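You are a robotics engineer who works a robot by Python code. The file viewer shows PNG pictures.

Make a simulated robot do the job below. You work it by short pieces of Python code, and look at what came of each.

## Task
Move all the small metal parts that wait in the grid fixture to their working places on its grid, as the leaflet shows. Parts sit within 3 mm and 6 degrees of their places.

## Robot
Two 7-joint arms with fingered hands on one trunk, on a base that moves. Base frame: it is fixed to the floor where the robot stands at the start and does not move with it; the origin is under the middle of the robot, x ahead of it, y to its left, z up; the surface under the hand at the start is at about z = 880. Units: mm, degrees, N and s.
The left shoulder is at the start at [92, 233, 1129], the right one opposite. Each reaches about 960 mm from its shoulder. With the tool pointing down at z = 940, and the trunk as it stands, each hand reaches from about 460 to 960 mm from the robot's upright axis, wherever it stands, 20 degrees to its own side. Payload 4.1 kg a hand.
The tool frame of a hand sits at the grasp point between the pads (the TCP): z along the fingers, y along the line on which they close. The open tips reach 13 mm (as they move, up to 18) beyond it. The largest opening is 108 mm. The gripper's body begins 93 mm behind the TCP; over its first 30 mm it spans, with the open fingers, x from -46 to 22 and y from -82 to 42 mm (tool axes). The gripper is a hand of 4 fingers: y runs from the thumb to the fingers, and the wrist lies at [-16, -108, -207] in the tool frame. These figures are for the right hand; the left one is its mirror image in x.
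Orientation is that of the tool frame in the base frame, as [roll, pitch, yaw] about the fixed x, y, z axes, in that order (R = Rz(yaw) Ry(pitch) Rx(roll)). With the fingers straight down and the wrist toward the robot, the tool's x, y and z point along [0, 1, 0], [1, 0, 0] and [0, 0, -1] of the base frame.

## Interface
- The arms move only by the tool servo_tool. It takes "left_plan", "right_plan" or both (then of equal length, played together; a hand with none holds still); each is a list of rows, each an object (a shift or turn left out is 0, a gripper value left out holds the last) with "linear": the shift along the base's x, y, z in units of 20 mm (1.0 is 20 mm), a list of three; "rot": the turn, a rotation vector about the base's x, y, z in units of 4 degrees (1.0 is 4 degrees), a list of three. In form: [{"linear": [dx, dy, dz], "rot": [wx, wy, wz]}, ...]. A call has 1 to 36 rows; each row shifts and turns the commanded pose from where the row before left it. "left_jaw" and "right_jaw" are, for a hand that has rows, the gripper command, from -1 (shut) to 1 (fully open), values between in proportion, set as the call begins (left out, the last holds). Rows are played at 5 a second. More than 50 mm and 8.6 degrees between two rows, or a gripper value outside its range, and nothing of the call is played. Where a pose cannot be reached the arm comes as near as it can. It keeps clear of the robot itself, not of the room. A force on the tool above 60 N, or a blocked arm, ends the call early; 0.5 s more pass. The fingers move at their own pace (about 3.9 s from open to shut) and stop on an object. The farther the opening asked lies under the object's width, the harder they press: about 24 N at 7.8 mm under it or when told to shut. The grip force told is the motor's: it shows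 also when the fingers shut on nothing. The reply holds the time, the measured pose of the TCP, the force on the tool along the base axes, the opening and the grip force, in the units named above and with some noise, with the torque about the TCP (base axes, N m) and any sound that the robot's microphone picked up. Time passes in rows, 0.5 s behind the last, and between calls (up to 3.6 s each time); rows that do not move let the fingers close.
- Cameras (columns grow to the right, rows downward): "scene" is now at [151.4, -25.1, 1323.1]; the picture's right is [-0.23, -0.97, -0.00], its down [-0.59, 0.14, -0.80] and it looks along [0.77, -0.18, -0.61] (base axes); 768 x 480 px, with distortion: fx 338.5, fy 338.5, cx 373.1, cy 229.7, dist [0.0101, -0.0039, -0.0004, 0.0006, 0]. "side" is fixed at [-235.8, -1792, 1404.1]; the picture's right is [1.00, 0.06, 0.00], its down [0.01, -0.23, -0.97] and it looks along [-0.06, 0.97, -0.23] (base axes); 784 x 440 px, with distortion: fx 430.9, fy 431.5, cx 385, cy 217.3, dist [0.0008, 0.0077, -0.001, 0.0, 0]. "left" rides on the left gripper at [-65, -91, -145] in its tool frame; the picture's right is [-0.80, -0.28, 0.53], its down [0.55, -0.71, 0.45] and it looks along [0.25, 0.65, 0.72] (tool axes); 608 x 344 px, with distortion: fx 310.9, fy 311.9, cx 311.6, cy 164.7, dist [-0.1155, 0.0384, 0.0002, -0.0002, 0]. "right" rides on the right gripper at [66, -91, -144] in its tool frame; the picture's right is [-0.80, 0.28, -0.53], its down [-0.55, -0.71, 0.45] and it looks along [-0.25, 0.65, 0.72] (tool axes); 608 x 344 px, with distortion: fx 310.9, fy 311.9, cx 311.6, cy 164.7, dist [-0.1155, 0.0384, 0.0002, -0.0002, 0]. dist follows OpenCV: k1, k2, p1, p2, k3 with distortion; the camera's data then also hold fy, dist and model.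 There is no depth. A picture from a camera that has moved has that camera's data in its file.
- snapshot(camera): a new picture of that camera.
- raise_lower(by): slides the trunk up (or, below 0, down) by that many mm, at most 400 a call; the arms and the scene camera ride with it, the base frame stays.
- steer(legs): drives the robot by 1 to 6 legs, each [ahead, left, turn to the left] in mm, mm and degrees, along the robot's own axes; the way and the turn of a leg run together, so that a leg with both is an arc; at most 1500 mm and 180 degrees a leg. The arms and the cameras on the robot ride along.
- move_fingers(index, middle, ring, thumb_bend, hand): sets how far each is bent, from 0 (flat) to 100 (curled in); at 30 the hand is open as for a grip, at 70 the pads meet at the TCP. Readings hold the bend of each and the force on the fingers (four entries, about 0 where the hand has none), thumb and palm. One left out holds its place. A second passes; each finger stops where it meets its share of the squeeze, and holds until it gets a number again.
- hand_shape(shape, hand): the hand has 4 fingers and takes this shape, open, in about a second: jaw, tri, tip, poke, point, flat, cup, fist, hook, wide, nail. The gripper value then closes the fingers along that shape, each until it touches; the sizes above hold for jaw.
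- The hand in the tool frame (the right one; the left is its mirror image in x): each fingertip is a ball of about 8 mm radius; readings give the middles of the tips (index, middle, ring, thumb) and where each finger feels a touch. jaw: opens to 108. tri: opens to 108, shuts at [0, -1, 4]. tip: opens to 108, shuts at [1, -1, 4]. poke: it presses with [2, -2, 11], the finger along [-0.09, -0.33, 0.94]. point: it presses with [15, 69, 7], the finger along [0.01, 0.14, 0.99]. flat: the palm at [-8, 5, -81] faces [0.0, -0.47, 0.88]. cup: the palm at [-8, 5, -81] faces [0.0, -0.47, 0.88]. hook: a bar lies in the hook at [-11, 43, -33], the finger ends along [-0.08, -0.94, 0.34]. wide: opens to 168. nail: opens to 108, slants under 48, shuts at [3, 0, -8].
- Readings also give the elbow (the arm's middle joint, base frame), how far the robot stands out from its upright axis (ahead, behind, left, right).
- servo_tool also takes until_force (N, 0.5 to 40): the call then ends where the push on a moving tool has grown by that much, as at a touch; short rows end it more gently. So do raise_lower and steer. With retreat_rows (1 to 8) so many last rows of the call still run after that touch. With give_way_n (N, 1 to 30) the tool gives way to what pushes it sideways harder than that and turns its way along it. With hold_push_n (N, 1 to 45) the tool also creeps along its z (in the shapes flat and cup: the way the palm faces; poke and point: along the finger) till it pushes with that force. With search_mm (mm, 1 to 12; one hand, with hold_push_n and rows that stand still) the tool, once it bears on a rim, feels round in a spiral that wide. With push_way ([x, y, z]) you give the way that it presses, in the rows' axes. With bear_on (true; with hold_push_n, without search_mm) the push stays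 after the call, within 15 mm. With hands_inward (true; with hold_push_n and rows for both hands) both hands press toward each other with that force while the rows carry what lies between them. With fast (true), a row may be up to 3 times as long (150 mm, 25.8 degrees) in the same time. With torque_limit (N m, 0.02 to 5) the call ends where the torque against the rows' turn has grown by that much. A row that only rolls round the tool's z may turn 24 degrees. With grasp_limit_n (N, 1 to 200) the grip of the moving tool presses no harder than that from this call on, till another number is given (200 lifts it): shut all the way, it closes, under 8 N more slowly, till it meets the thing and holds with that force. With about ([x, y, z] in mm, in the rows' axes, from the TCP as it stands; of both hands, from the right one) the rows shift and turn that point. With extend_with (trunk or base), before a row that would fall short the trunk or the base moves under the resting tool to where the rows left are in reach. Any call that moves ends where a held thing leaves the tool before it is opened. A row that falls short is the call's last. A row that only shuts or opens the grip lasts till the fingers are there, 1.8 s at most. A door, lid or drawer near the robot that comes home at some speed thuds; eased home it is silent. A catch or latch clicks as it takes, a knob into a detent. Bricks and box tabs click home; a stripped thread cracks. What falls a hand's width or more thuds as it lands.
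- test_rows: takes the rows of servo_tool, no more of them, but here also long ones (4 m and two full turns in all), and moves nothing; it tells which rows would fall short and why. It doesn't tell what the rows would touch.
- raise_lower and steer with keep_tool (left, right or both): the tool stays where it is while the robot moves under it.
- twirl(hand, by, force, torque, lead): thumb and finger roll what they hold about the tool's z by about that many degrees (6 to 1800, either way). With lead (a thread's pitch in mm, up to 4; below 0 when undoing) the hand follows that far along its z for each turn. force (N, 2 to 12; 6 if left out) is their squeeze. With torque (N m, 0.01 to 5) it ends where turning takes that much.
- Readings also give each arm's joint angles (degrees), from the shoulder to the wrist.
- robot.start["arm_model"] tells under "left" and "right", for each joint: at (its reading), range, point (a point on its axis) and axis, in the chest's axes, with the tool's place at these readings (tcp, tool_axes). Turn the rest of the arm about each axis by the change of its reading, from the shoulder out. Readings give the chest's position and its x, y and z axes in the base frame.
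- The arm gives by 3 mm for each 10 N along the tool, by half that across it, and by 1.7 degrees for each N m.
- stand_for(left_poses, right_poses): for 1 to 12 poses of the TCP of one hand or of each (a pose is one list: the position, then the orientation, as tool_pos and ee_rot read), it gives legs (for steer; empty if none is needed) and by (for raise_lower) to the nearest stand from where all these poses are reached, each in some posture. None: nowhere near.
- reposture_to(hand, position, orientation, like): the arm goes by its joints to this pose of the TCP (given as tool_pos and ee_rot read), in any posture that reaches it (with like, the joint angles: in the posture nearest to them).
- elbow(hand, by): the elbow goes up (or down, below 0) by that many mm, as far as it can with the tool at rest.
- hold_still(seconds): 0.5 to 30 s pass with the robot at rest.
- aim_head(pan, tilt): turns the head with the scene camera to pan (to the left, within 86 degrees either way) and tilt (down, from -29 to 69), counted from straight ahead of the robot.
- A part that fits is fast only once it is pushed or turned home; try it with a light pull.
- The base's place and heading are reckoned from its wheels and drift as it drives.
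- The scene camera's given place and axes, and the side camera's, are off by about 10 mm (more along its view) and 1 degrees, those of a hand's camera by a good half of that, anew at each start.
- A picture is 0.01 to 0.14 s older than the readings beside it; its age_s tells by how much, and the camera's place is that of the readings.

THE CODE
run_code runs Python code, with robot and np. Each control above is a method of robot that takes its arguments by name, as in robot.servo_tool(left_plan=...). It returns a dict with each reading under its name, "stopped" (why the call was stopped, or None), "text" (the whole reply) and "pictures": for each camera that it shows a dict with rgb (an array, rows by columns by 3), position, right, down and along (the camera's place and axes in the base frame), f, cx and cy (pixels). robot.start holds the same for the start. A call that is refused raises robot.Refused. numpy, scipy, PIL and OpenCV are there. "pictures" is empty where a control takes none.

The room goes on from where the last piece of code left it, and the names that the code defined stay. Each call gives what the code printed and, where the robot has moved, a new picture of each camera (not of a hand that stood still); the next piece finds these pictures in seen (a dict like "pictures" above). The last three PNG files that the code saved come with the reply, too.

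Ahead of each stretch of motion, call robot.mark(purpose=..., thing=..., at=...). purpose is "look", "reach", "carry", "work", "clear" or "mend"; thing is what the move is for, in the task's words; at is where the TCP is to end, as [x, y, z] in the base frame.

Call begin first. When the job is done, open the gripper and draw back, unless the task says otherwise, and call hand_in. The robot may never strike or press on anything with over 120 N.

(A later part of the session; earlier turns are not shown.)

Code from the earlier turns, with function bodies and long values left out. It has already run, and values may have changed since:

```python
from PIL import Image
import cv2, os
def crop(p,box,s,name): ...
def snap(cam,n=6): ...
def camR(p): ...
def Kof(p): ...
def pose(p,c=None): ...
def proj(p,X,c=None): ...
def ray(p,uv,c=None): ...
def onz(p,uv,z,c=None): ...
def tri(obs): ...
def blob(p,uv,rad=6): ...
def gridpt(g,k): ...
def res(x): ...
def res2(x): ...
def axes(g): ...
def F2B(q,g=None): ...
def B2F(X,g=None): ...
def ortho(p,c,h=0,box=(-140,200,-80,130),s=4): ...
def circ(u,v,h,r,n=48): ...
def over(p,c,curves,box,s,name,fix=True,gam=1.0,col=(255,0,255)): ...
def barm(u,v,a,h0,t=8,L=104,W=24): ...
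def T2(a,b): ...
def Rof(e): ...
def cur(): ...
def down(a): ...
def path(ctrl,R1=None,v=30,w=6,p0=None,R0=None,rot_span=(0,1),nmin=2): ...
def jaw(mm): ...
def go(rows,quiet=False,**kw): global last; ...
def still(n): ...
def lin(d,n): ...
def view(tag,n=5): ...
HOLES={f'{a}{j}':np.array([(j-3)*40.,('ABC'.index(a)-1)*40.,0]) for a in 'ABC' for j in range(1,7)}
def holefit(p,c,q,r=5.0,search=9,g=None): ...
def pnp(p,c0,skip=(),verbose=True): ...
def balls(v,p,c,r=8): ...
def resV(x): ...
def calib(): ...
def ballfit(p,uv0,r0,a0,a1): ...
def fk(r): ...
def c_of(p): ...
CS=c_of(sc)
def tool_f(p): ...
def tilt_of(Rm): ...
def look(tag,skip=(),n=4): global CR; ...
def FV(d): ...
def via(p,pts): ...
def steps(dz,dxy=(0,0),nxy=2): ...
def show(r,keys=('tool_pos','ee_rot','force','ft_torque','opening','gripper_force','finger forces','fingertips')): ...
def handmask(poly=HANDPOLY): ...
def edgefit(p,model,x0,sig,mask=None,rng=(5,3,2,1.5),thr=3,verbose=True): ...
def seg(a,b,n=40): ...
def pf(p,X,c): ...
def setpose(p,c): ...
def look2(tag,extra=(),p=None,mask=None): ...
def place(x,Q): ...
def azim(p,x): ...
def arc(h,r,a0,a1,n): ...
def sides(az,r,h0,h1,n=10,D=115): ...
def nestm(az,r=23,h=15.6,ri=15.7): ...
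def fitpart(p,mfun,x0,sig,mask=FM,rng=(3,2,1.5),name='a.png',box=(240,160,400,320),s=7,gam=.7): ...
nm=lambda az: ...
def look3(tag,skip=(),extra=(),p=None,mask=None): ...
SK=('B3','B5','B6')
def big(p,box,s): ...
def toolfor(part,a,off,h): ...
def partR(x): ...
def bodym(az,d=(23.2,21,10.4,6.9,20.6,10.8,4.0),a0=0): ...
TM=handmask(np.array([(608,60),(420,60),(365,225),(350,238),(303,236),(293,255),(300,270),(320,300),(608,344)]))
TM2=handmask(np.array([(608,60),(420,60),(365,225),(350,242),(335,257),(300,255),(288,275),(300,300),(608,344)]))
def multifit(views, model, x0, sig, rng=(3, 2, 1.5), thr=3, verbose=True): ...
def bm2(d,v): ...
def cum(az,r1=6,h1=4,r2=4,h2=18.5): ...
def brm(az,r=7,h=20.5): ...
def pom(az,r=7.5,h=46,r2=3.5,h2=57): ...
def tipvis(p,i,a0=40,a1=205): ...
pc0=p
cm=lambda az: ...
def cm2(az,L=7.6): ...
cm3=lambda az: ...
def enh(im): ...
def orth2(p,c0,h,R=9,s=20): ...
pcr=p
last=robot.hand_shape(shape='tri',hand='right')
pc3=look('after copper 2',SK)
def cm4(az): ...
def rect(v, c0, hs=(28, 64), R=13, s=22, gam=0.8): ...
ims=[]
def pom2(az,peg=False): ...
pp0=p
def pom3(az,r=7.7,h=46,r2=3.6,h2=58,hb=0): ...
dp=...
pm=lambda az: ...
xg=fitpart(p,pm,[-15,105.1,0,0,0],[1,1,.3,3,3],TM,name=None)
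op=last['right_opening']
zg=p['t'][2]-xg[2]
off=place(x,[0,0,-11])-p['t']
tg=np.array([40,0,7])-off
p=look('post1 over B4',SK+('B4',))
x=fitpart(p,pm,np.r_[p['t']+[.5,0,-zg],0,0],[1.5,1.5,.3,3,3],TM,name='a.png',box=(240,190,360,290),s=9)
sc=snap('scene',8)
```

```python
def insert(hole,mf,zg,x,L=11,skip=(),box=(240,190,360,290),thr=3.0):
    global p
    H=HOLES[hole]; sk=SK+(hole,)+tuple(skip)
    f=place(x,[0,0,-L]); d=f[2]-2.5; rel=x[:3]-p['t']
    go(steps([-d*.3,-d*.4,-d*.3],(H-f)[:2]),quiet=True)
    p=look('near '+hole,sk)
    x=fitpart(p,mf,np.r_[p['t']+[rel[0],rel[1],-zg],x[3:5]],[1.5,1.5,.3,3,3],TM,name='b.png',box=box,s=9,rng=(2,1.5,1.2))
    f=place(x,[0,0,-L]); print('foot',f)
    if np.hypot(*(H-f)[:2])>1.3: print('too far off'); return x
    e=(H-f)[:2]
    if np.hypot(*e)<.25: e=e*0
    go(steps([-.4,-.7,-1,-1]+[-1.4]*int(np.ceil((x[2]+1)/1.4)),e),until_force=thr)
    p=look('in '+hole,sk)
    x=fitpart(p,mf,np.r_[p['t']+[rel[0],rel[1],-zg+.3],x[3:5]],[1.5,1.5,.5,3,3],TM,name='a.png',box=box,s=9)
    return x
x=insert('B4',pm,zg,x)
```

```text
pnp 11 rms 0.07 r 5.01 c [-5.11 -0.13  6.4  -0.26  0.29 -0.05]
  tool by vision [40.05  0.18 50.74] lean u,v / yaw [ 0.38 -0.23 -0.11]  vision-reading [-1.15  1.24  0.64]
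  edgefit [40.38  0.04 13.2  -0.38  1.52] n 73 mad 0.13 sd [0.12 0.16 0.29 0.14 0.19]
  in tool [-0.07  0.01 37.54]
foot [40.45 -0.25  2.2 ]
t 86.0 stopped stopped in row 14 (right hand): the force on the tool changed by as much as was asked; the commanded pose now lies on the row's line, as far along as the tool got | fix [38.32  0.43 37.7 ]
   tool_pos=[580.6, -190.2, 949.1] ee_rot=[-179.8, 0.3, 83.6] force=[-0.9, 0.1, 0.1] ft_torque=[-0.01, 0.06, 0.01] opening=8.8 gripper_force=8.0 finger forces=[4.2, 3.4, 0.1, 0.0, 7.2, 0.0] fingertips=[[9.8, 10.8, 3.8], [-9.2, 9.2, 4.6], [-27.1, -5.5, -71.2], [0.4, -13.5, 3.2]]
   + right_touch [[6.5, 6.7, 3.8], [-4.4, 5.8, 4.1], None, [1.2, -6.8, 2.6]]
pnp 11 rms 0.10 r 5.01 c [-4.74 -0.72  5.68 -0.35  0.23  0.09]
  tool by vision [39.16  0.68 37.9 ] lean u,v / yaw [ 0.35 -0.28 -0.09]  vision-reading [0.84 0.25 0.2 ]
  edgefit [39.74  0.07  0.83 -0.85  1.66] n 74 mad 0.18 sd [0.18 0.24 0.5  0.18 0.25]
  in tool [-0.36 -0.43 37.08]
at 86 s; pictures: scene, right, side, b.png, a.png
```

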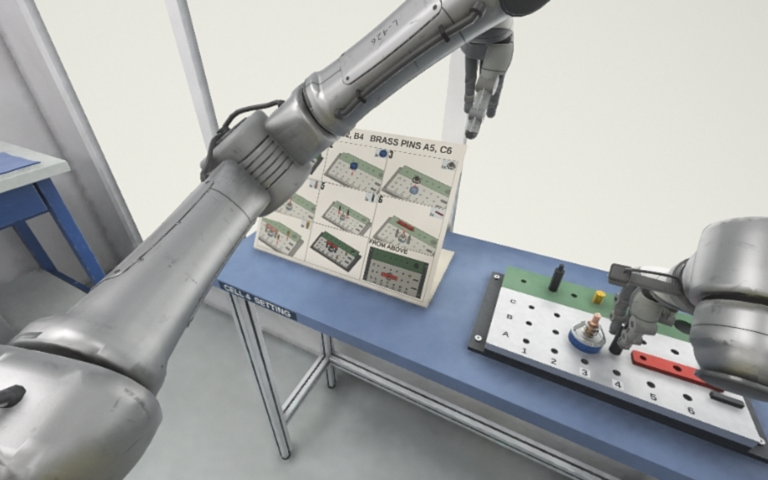

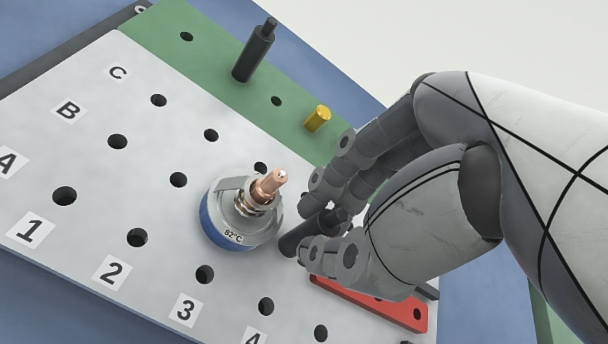

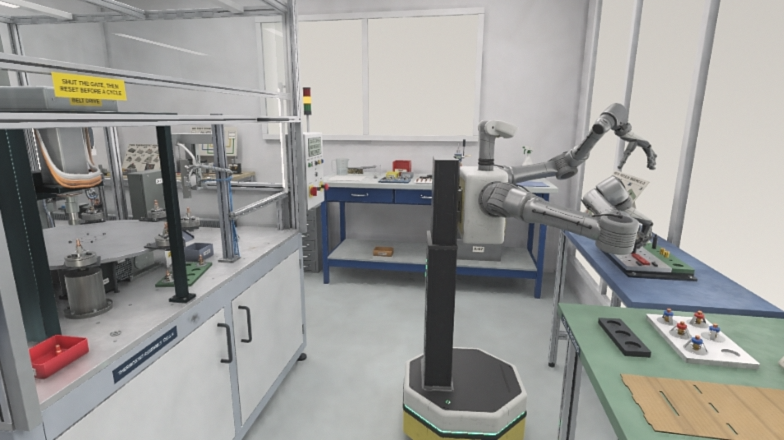

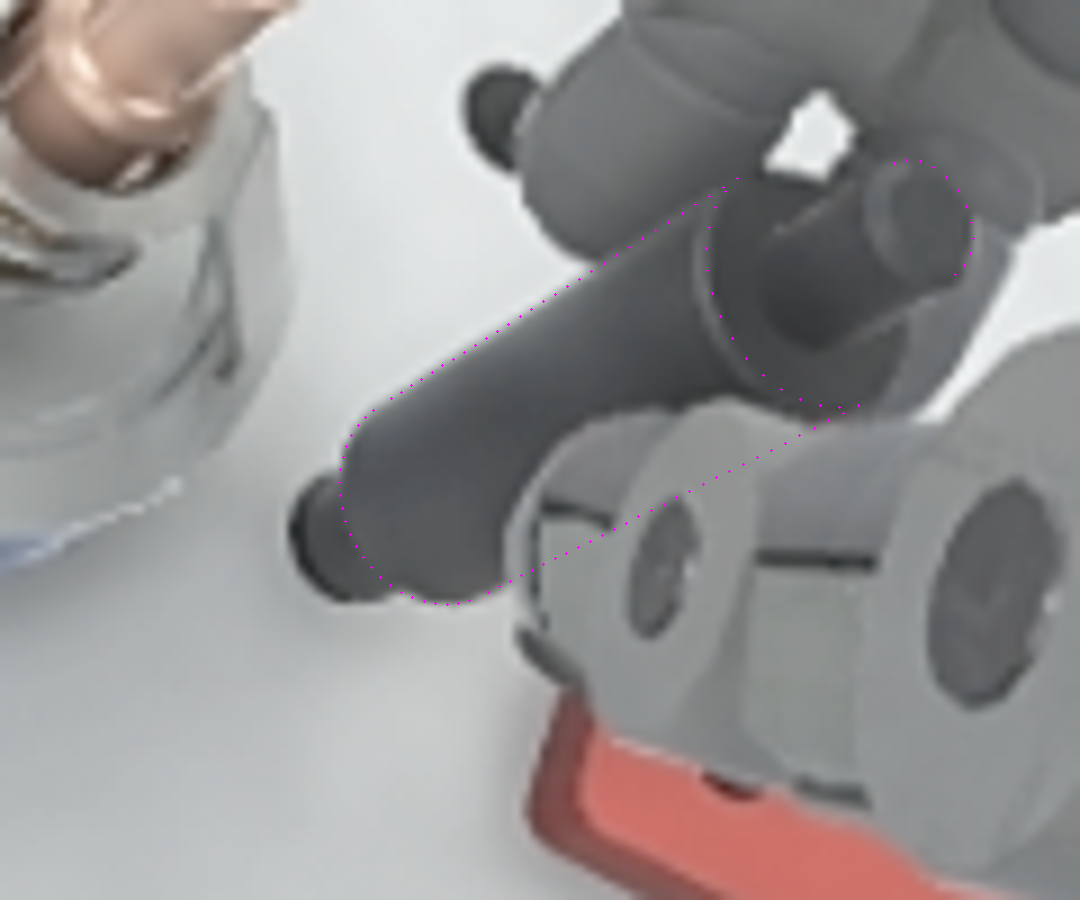

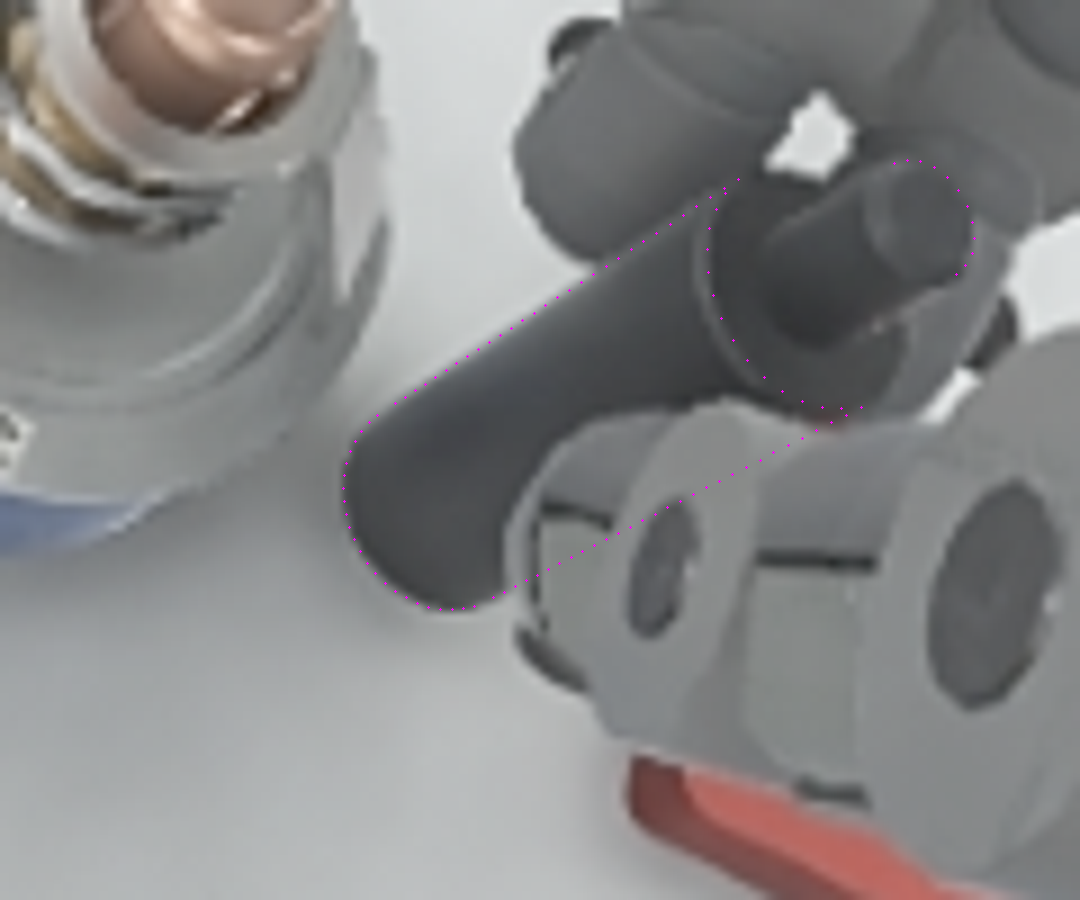

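```python
robot.mark(purpose='clear',thing='the first post',at=F2B([39,0,80]).tolist())
go(still(1),right_jaw=jaw(30))
SK=('B3','B4','B5','B6')
p=look('post1 released',SK); pr1=p
fitpart(p,pm,[40,0,0,0,0],[1,1,.3,3,3],TM2,name='b.png',box=(240,190,360,290),s=9)
robot.mark(purpose='reach',thing='the second post',at=F2B([-50.5,105,38]).tolist())
tg=toolfor([-50,105.03],0,[-.5,0],38); t=p['t']
go(path(via(p,[[t[0],t[1],66],[t[0],t[1],94],tg+[0,0,56],tg+[0,0,28],tg+[0,0,12]]),down(0),v=32))
HOLES['P1']=np.array([-15,105,0.])
p=look3('over post2',SK+('P1',))
x=fitpart(p,pm,[-50,105,0,0,0],[1,1,.2,.2,.2],TM2,name=None)
tg=toolfor(x[:2],0,[-.5,0],38); assert np.hypot(*(tg-p['t'])[:2])<3
go(path(via(p,[tg+[0,0,6],tg]),down(0),v=7))
p=look3('at post2',SK+('P1',)); print(tg)
x=fitpart(p,pm,[-50,105,0,0,0],[1,1,.2,.2,.2],TM2,name='a.png',box=(250,180,370,280),s=9)
```

```text
t 87.7 stopped None | fix [38.22  0.42 37.6 ]
   tool_pos=[580.6, -190.1, 949.0] ee_rot=[-179.8, 0.3, 83.6] force=[0.0, 0.8, 0.3] ft_torque=[-0.02, 0.02, -0.01] opening=30.6 gripper_force=0.0 finger forces=[0.1, 0.1, 0.0, 0.0, 0.1, 0.1] fingertips=[[9.1, 22.6, 4.7], [-9.3, 21.8, 4.5], [-26.8, -8.2, -60.1], [-1.2, -23.2, 2.8]]
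   + right_mean force [-0.3, 0.18, 0.19]
pnp 11 rms 0.09 r 5.01 c [-4.83 -0.88  5.61 -0.35  0.23  0.08]
  tool by vision [38.98  0.78 37.81] lean u,v / yaw [ 0.35 -0.26 -0.09]  vision-reading [0.77 0.36 0.21]
  edgefit [39.47 -0.28  1.44 -0.12 -0.58] n 105 mad 0.11 sd [0.2  0.25 0.56 0.18 0.2 ]
  in tool [-0.27 -0.89 36.38]
t 90.2 stopped None | fix [-51.73 104.64  50.5 ]
   tool_pos=[694.1, -112.2, 961.9] ee_rot=[179.8, 0.0, 83.6] force=[0.4, 0.2, 0.4] ft_torque=[0.05, -0.02, 0.0] opening=30.6 gripper_force=0.0 finger forces=[0.1, 0.1, 0.0, 0.1, 0.0, 0.0] fingertips=[[9.1, 22.6, 4.7], [-9.3, 21.8, 4.5], [-26.8, -8.2, -60.1], [-1.2, -23.2, 2.8]]
  edgefit [-4.25 -2.05  5.5  -0.56  0.26  0.07] n 149 mad 0.10 sd [0.25 0.37 0.14 0.1  0.07 0.06]
  holes ['C1', 'N']
  tool by vision [-51.31 105.19  50.38] lean u,v / yaw [ 0.11 -0.12 -0.19]  vision-reading [ 0.41  0.55 -0.12]
  edgefit [-50.08 105.12  -0.05  -0.01  -0.07] n 108 mad 0.10 sd [0.09 0.11 0.19 0.11 0.11]
  in tool [-1.14  0.04 50.43]
t 91.1 stopped None | fix [-49.38 105.3   38.1 ]
   tool_pos=[694.5, -114.6, 949.5] ee_rot=[179.8, -0.1, 83.6] force=[-0.5, 0.0, -0.3] ft_torque=[-0.01, 0.03, 0.0] opening=30.6 gripper_force=0.0 finger forces=[0.1, 0.1, 0.2, 0.0, 0.0, 0.0] fingertips=[[9.1, 22.6, 4.7], [-9.3, 21.8, 4.5], [-26.8, -8.2, -60.1], [-1.2, -23.2, 2.8]]
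  edgefit [-5.23 -1.04  5.39 -0.49  0.23  0.04] n 141 mad 0.10 sd [0.24 0.31 0.13 0.09 0.07 0.06]
  holes ['C1', 'N']
  tool by vision [-50.15 105.44  38.2 ] lean u,v / yaw [ 0.04 -0.06 -0.13]  vision-reading [-0.77  0.15  0.1 ]
[-50.58 105.12  38.  ]
  edgefit [-50.12 105.16  -0.09   0.08  -0.12] n 108 mad 0.10 sd [0.09 0.12 0.21 0.11 0.12]
  in tool [-0.01 -0.25 38.3 ]
at 91 s; pictures: scene, right, side, b.png, a.png
```

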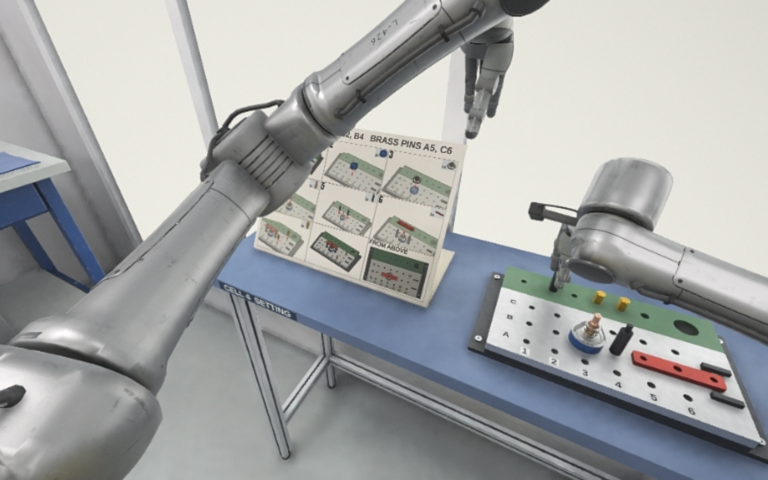

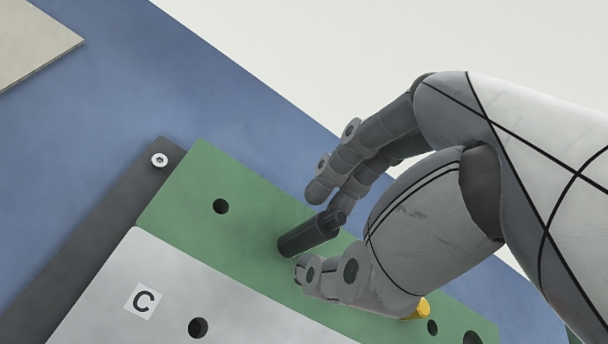

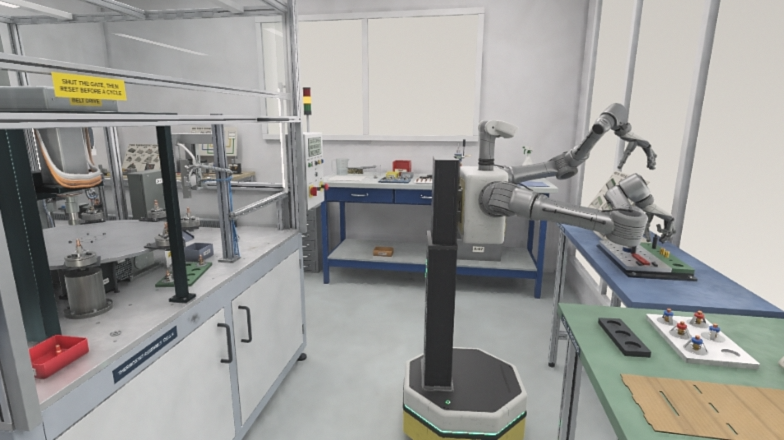

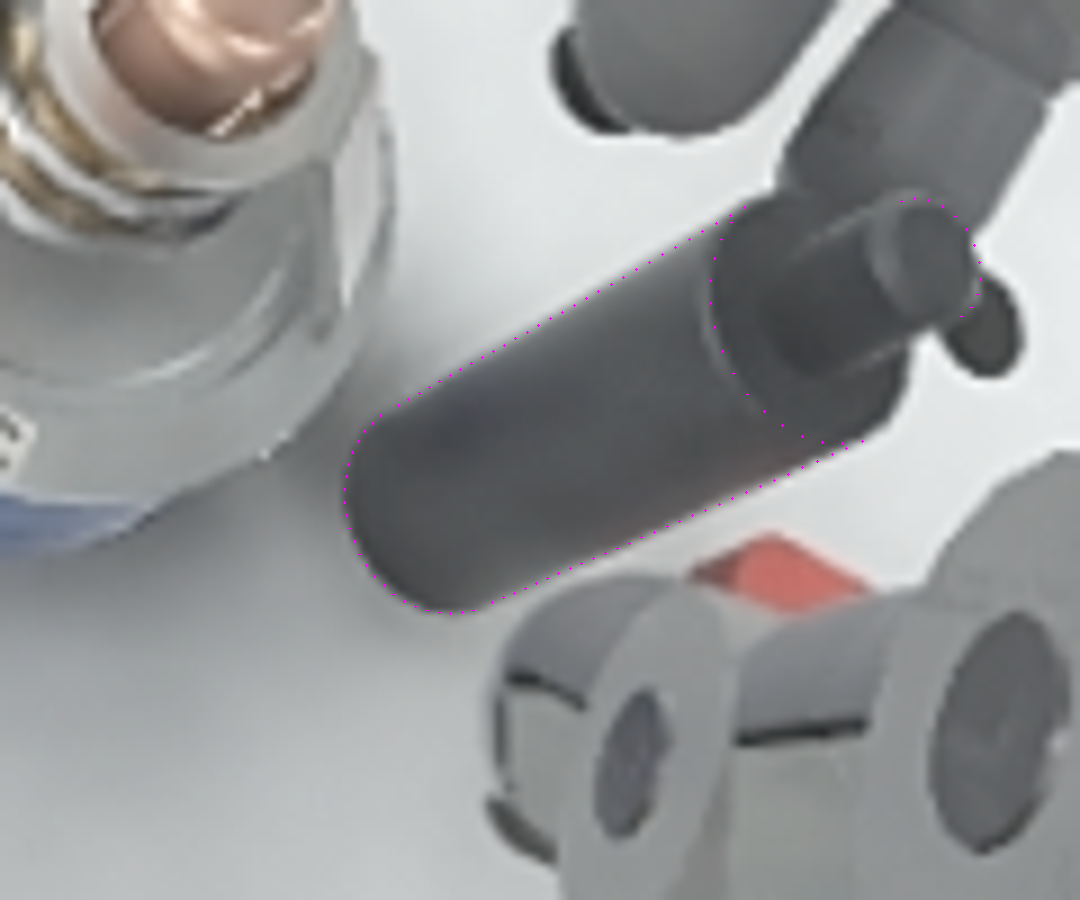

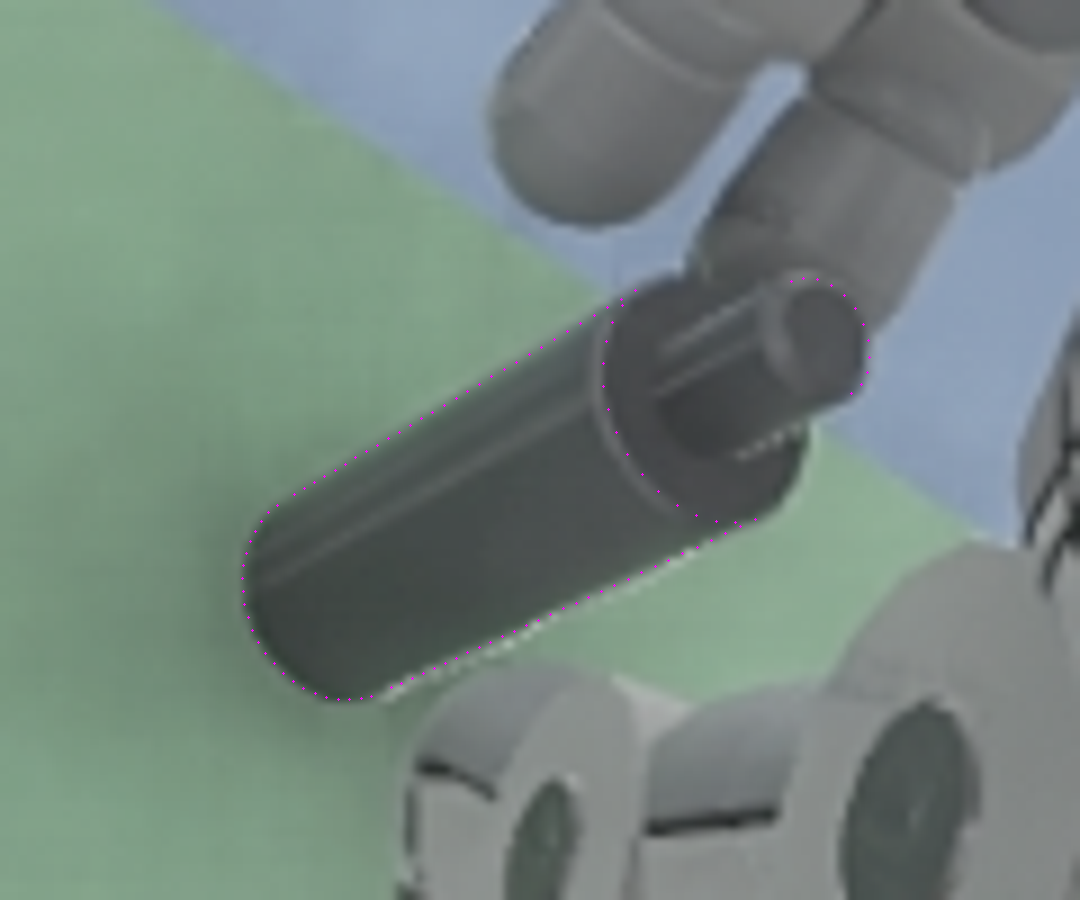

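```python
go(still(3),right_jaw=-1,grasp_limit_n=8)
p=look3('post2 grip',SK+('P1',))
xg=fitpart(p,pm,[-50.1,105.1,0,0,0],[1,1,.2,3,3],TM,name=None)
assert min(last['right_finger forces'][:2])>1.5 and np.hypot(*xg[3:5])<4
robot.mark(purpose='carry',thing='the second post to B2',at=F2B([-40,0,38]).tolist())
op=last['right_opening']; zg=p['t'][2]-xg[2]; rel=xg[:3]-p['t']
go(steps([1.5,3.5,5,6,6]))
assert last['stopped'] is None and abs(last['right_opening']-op)<2.5
p=look3('post2 lifted',SK+('P1',))
x=fitpart(p,pm,np.r_[p['t']+rel,xg[3:5]],[1.5,1.5,.2,3,3],TM,name='b.png',box=(250,180,370,280),s=9)
off=place(x,[0,0,-11])-p['t']; print(off); assert np.hypot(*off[:2])<4
rel=x[:3]-p['t']; tg=np.array([-40,0,6])-off
go(path(via(p,[[-48,75,68],tg+[-2,0,12],tg]),down(0),v=26))
p=look('post2 over B2',SK+('B2',))
x=fitpart(p,pm,np.r_[p['t']+rel,x[3:5]],[1.5,1.5,.2,3,3],TM,name='a.png',box=(240,190,360,290),s=9)
print('foot',place(x,[0,0,-11]))
```

```text
t 93.4 stopped None | fix [-49.26 105.11  38.3 ]
   tool_pos=[694.3, -114.7, 949.7] ee_rot=[179.7, 0.0, 83.6] force=[0.1, -0.4, 0.2] ft_torque=[0.03, 0.0, 0.02] opening=4.6 gripper_force=6.7 finger forces=[5.1, 1.8, 0.1, 0.0, 6.4, 0.0] fingertips=[[10.2, 10.6, 4.7], [-9.5, 8.6, 3.9], [-27.5, -7.5, -69.5], [0.6, -14.2, 4.4]]
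   + right_mean force [0.03, 0.06, 0.12]
   + right_touch [[7.0, 5.0, 4.6], [-5.0, 5.2, 3.8], None, [1.4, -8.2, 3.9]]
  edgefit [-6.03 -0.75  6.05 -0.51  0.22  0.04] n 141 mad 0.10 sd [0.24 0.31 0.13 0.09 0.07 0.06]
  holes ['C1', 'N']
  tool by vision [-50.36 105.18  37.26] lean u,v / yaw [ 0.04 -0.07 -0.17]  vision-reading [-1.1   0.07 -1.04]
  edgefit [-50.1  104.92  -0.03  -0.05  -0.47] n 75 mad 0.17 sd [0.09 0.12 0.2  0.14 0.16]
  in tool [-0.23 -0.22 37.29]
t 94.9 stopped None | fix [-49.66 105.07  60.2 ]
   tool_pos=[694.3, -114.3, 971.6] ee_rot=[179.8, -0.1, 83.6] force=[1.1, 0.4, -0.5] ft_torque=[-0.01, 0.0, 0.07] opening=6.2 gripper_force=8.1 finger forces=[6.7, 2.2, 0.1, 0.0, 7.7, 0.1] fingertips=[[10.2, 10.6, 4.7], [-9.4, 8.3, 2.9], [-26.7, -3.7, -71.2], [-0.2, -14.6, 3.2]]
   + right_touch [[6.9, 6.3, 4.9], [-4.9, 3.5, 2.8], None, [1.4, -7.6, 3.5]]
  edgefit [-4.65 -0.42  6.41 -0.52  0.26  0.04] n 156 mad 0.10 sd [0.26 0.38 0.15 0.1  0.07 0.06]
  holes ['C1', 'N']
  tool by vision [-50.39 105.01  58.54] lean u,v / yaw [ 0.01 -0.01 -0.13]  vision-reading [-0.73 -0.06 -1.66]
  edgefit [-49.99 104.2   21.29  -0.72   0.79] n 74 mad 0.29 sd [0.1  0.13 0.2  0.16 0.2 ]
  in tool [-0.39 -0.8  37.25]
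[  0.53  -0.96 -48.25]
t 96.8 stopped None | fix [-38.73   1.14  54.5 ]
   tool_pos=[589.8, -113.7, 965.9] ee_rot=[-179.6, -0.1, 83.9] force=[0.2, -0.6, -1.1] ft_torque=[0.02, -0.02, -0.02] opening=4.5 gripper_force=8.3 finger forces=[7.4, 3.2, 0.0, 0.0, 7.5, 0.0] fingertips=[[9.9, 10.9, 5.1], [-10.0, 6.8, 4.3], [-26.7, -3.7, -71.2], [-0.2, -14.6, 3.2]]
   + right_touch [[7.1, 5.6, 5.0], [-4.9, 6.2, 4.1], None, [0.5, -7.4, 3.8]]
pnp 7 rms 0.04 r 5.01 c [-5.44 -0.48  6.56 -0.31  0.43  0.07]
  tool by vision [-40.03   0.74  54.41] lean u,v / yaw [ 0.03 -0.22  0.12]  vision-reading [-1.3  -0.39 -0.09]
  edgefit [-39.22  -1.11  17.16  -1.3    2.68] n 74 mad 0.16 sd [0.1  0.13 0.2  0.14 0.19]
  in tool [-0.79 -1.71 37.26]
foot [-38.97  -1.62   6.17]
at 97 s; pictures: scene, right, side, b.png, a.png
```

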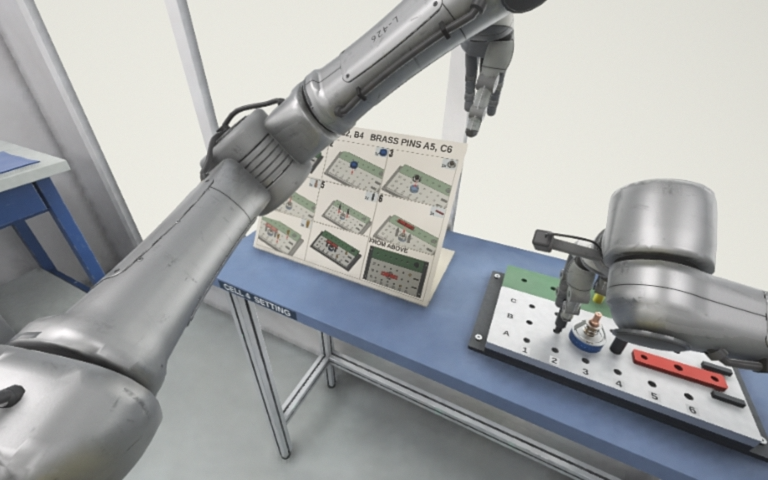

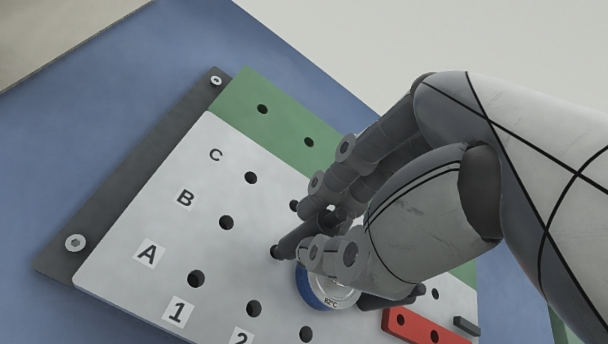

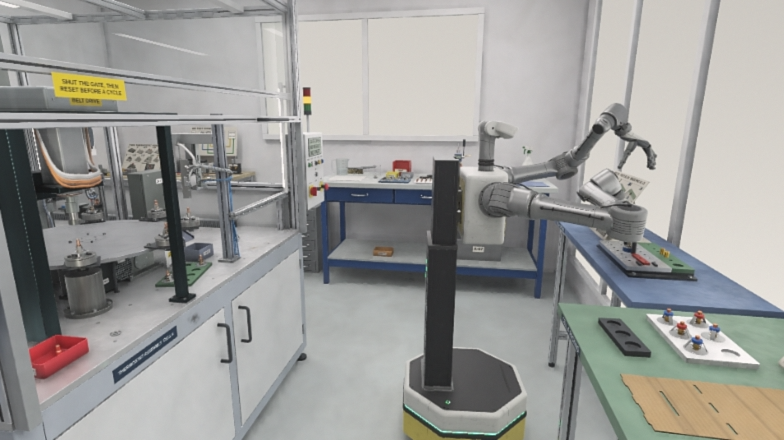

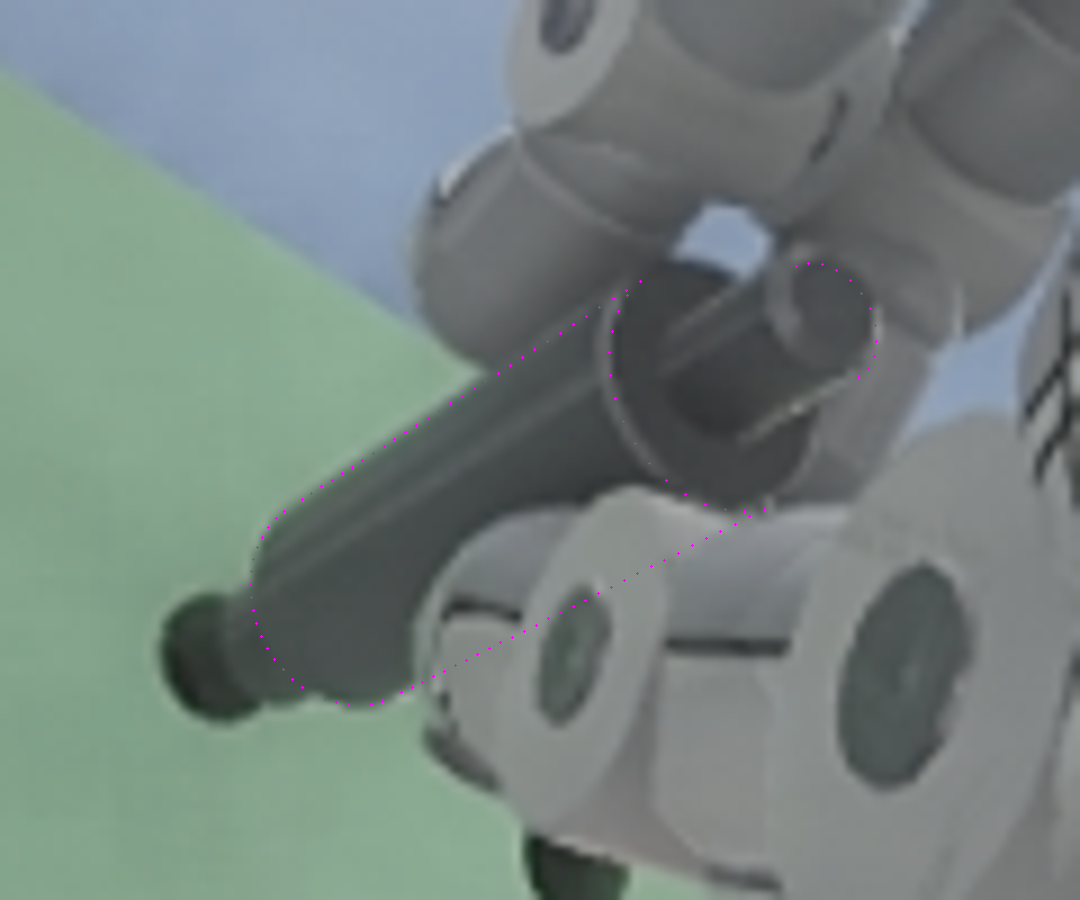

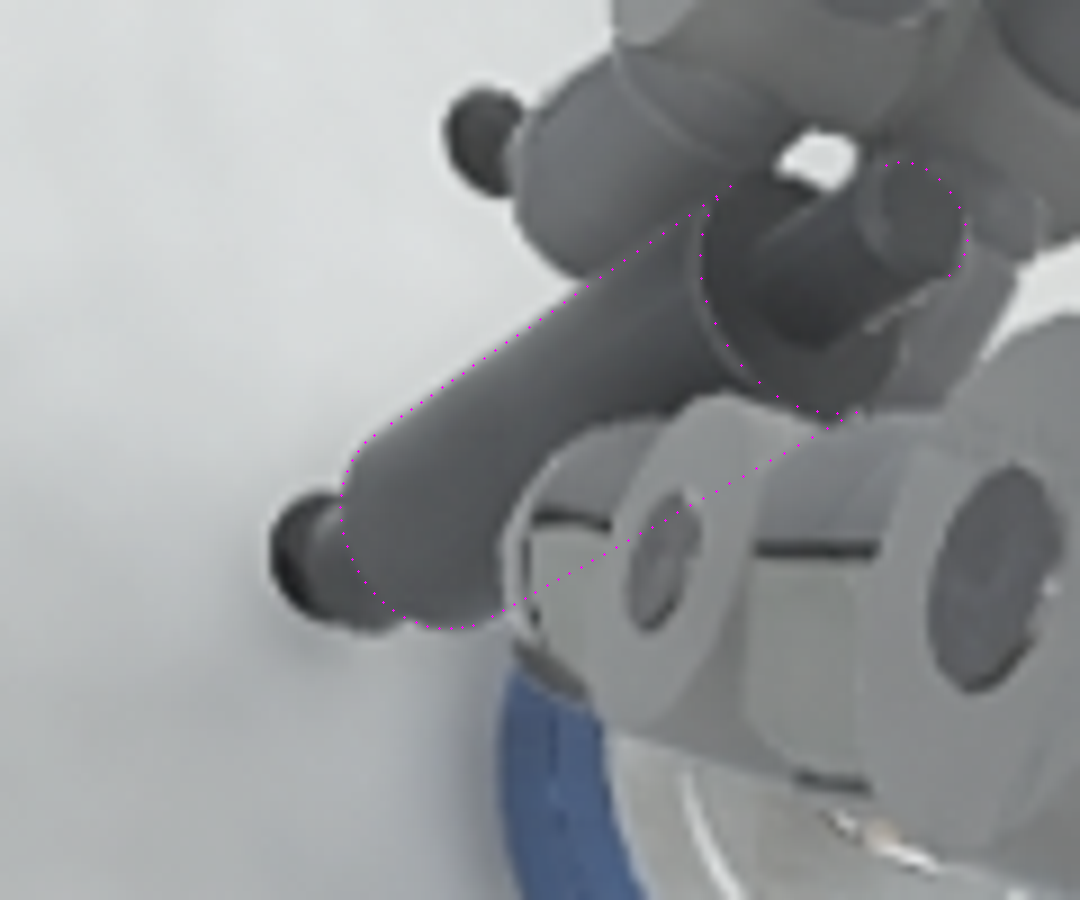

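```python
def align(H,x,L=11,hh=2.5,k=1.0):
    f=place(x,[0,0,-L]); d=np.r_[(H-f)[:2],H[2]+hh-f[2]]; rv=FV([x[4]*k,-x[3]*k,0])
    rows=[{'linear':(FV(d)*w/20).tolist(),'rot':(rv*w/4).tolist()} for w in (.3,.4,.3)]
    go(rows,about=FV(f-p['t']).tolist())
def intool(p,x): return (x[:3]-p['t'])@p['Rm'], (partR(x)@[0,0,1])@p['Rm']
def fromtool(p,it):
    a=p['Rm']@it[1]; return np.r_[p['t']+p['Rm']@it[0],np.degrees(a[0]),np.degrees(a[1])]
it=intool(p,x)
align(HOLES['B2'],x)
p=look('near B2',SK+('B2',))
x=fitpart(p,pm,fromtool(p,it),[1.5,1.5,.2,3,3],TM,name='a.png',box=(240,190,360,290),s=9)
print('foot',place(x,[0,0,-11]))
```

```text
t 97.9 stopped None | fix [-39.69  -1.08  51.5 ]
   tool_pos=[587.7, -112.5, 962.9] ee_rot=[177.7, -1.6, 83.9] force=[-0.2, 0.3, -0.1] ft_torque=[0.03, -0.01, 0.01] opening=3.9 gripper_force=7.6 finger forces=[7.4, 3.2, 0.0, 0.0, 7.5, 0.0] fingertips=[[9.9, 10.9, 5.1], [-10.0, 6.8, 4.3], [-26.7, -3.7, -71.2], [-0.2, -14.6, 3.2]]
   + right_touch [[6.7, 6.2, 4.4], [-4.3, 5.0, 4.2], None, [1.0, -8.5, 3.7]]
pnp 6 rms 0.02 r 4.99 c [-4.46 -0.81  5.91 -0.21  0.49  0.14]
  tool by vision [-39.88  -0.33  51.46] lean u,v / yaw [-1.4   2.25  0.07]  vision-reading [-0.18  0.75 -0.04]
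  edgefit [-39.98  -0.53  14.16   0.11  -0.25] n 78 mad 0.25 sd [0.09 0.13 0.2  0.14 0.19]
  in tool [-0.81 -1.67 37.25]
foot [-40.    -0.48   3.16]
at 98 s; pictures: scene, right, side, a.png
```

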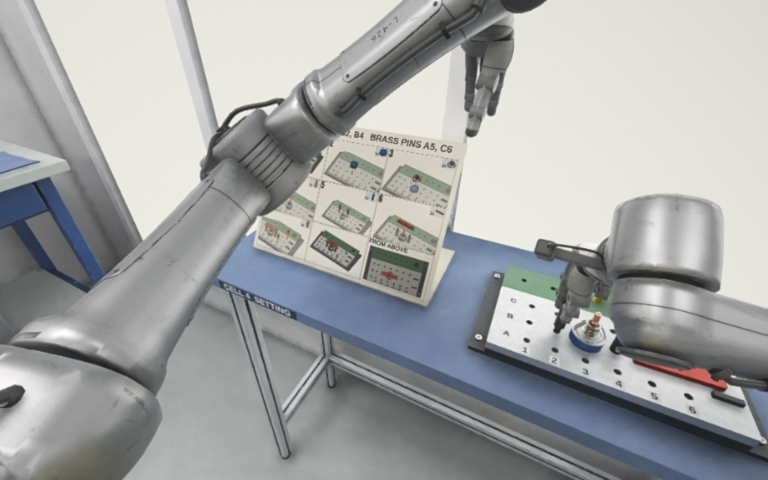

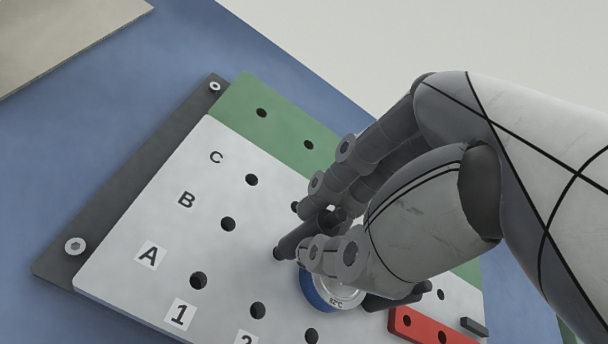

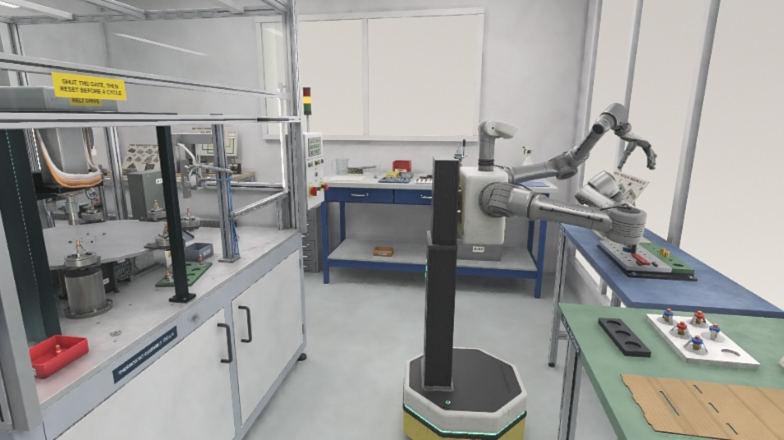

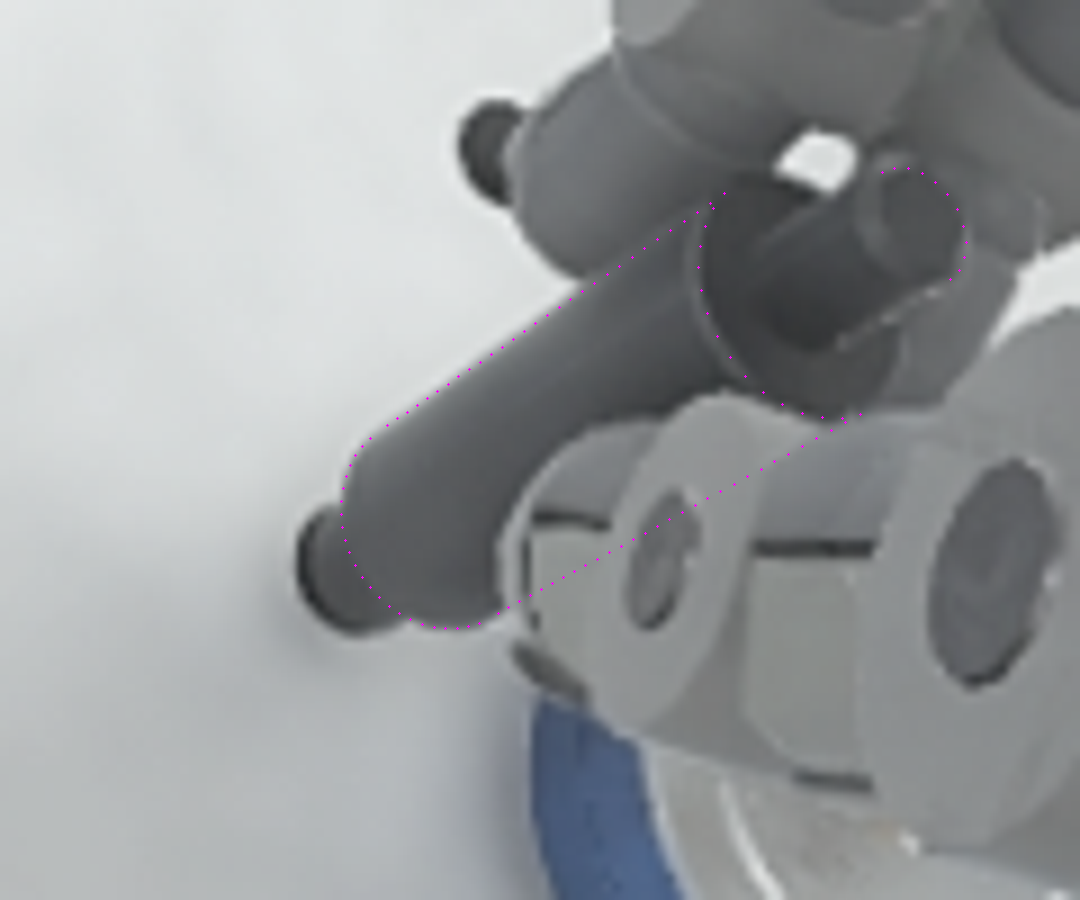

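```python
it=intool(p,x)
go(steps([-.4,-.7,-1,-1]+[-1.4]*11,(0,.4)),until_force=3)
p=look('in B2',SK+('B2',))
x=fitpart(p,pm,fromtool(p,it),[1.5,1.5,.3,3,3],TM,name='a.png',box=(240,190,360,290),s=9)
```

```text
t 101.3 stopped stopped in row 15 (right hand): the force on the tool changed by as much as was asked; the commanded pose now lies on the row's line, as far along as the tool got | fix [-40.78  -0.4   37.2 ]
   tool_pos=[588.5, -111.5, 948.6] ee_rot=[177.7, -1.6, 83.9] force=[0.0, 0.0, 0.8] ft_torque=[-0.03, 0.01, -0.02] opening=5.7 gripper_force=8.2 finger forces=[7.1, 2.4, 0.0, 0.0, 7.6, 0.1] fingertips=[[9.7, 9.3, 5.1], [-10.0, 6.8, 4.3], [-26.7, -3.7, -71.2], [-0.2, -14.6, 3.2]]
   + right_touch [[7.2, 5.1, 4.3], [-4.8, 4.0, 4.3], None, [0.4, -7.6, 2.8]]
pnp 5 rms 0.02 r 5.00 c [-6.68 -0.58  5.37 -0.28  0.52 -0.08]
  tool by vision [-40.37   0.25  37.42] lean u,v / yaw [-1.24  2.24  0.07]  vision-reading [0.41 0.64 0.22]
  edgefit [-40.12   0.23   0.08  -0.28  -0.29] n 73 mad 0.18 sd [0.11 0.17 0.29 0.15 0.2 ]
  in tool [-1.05 -1.48 37.3 ]
at 101 s; pictures: scene, right, side, a.png
```

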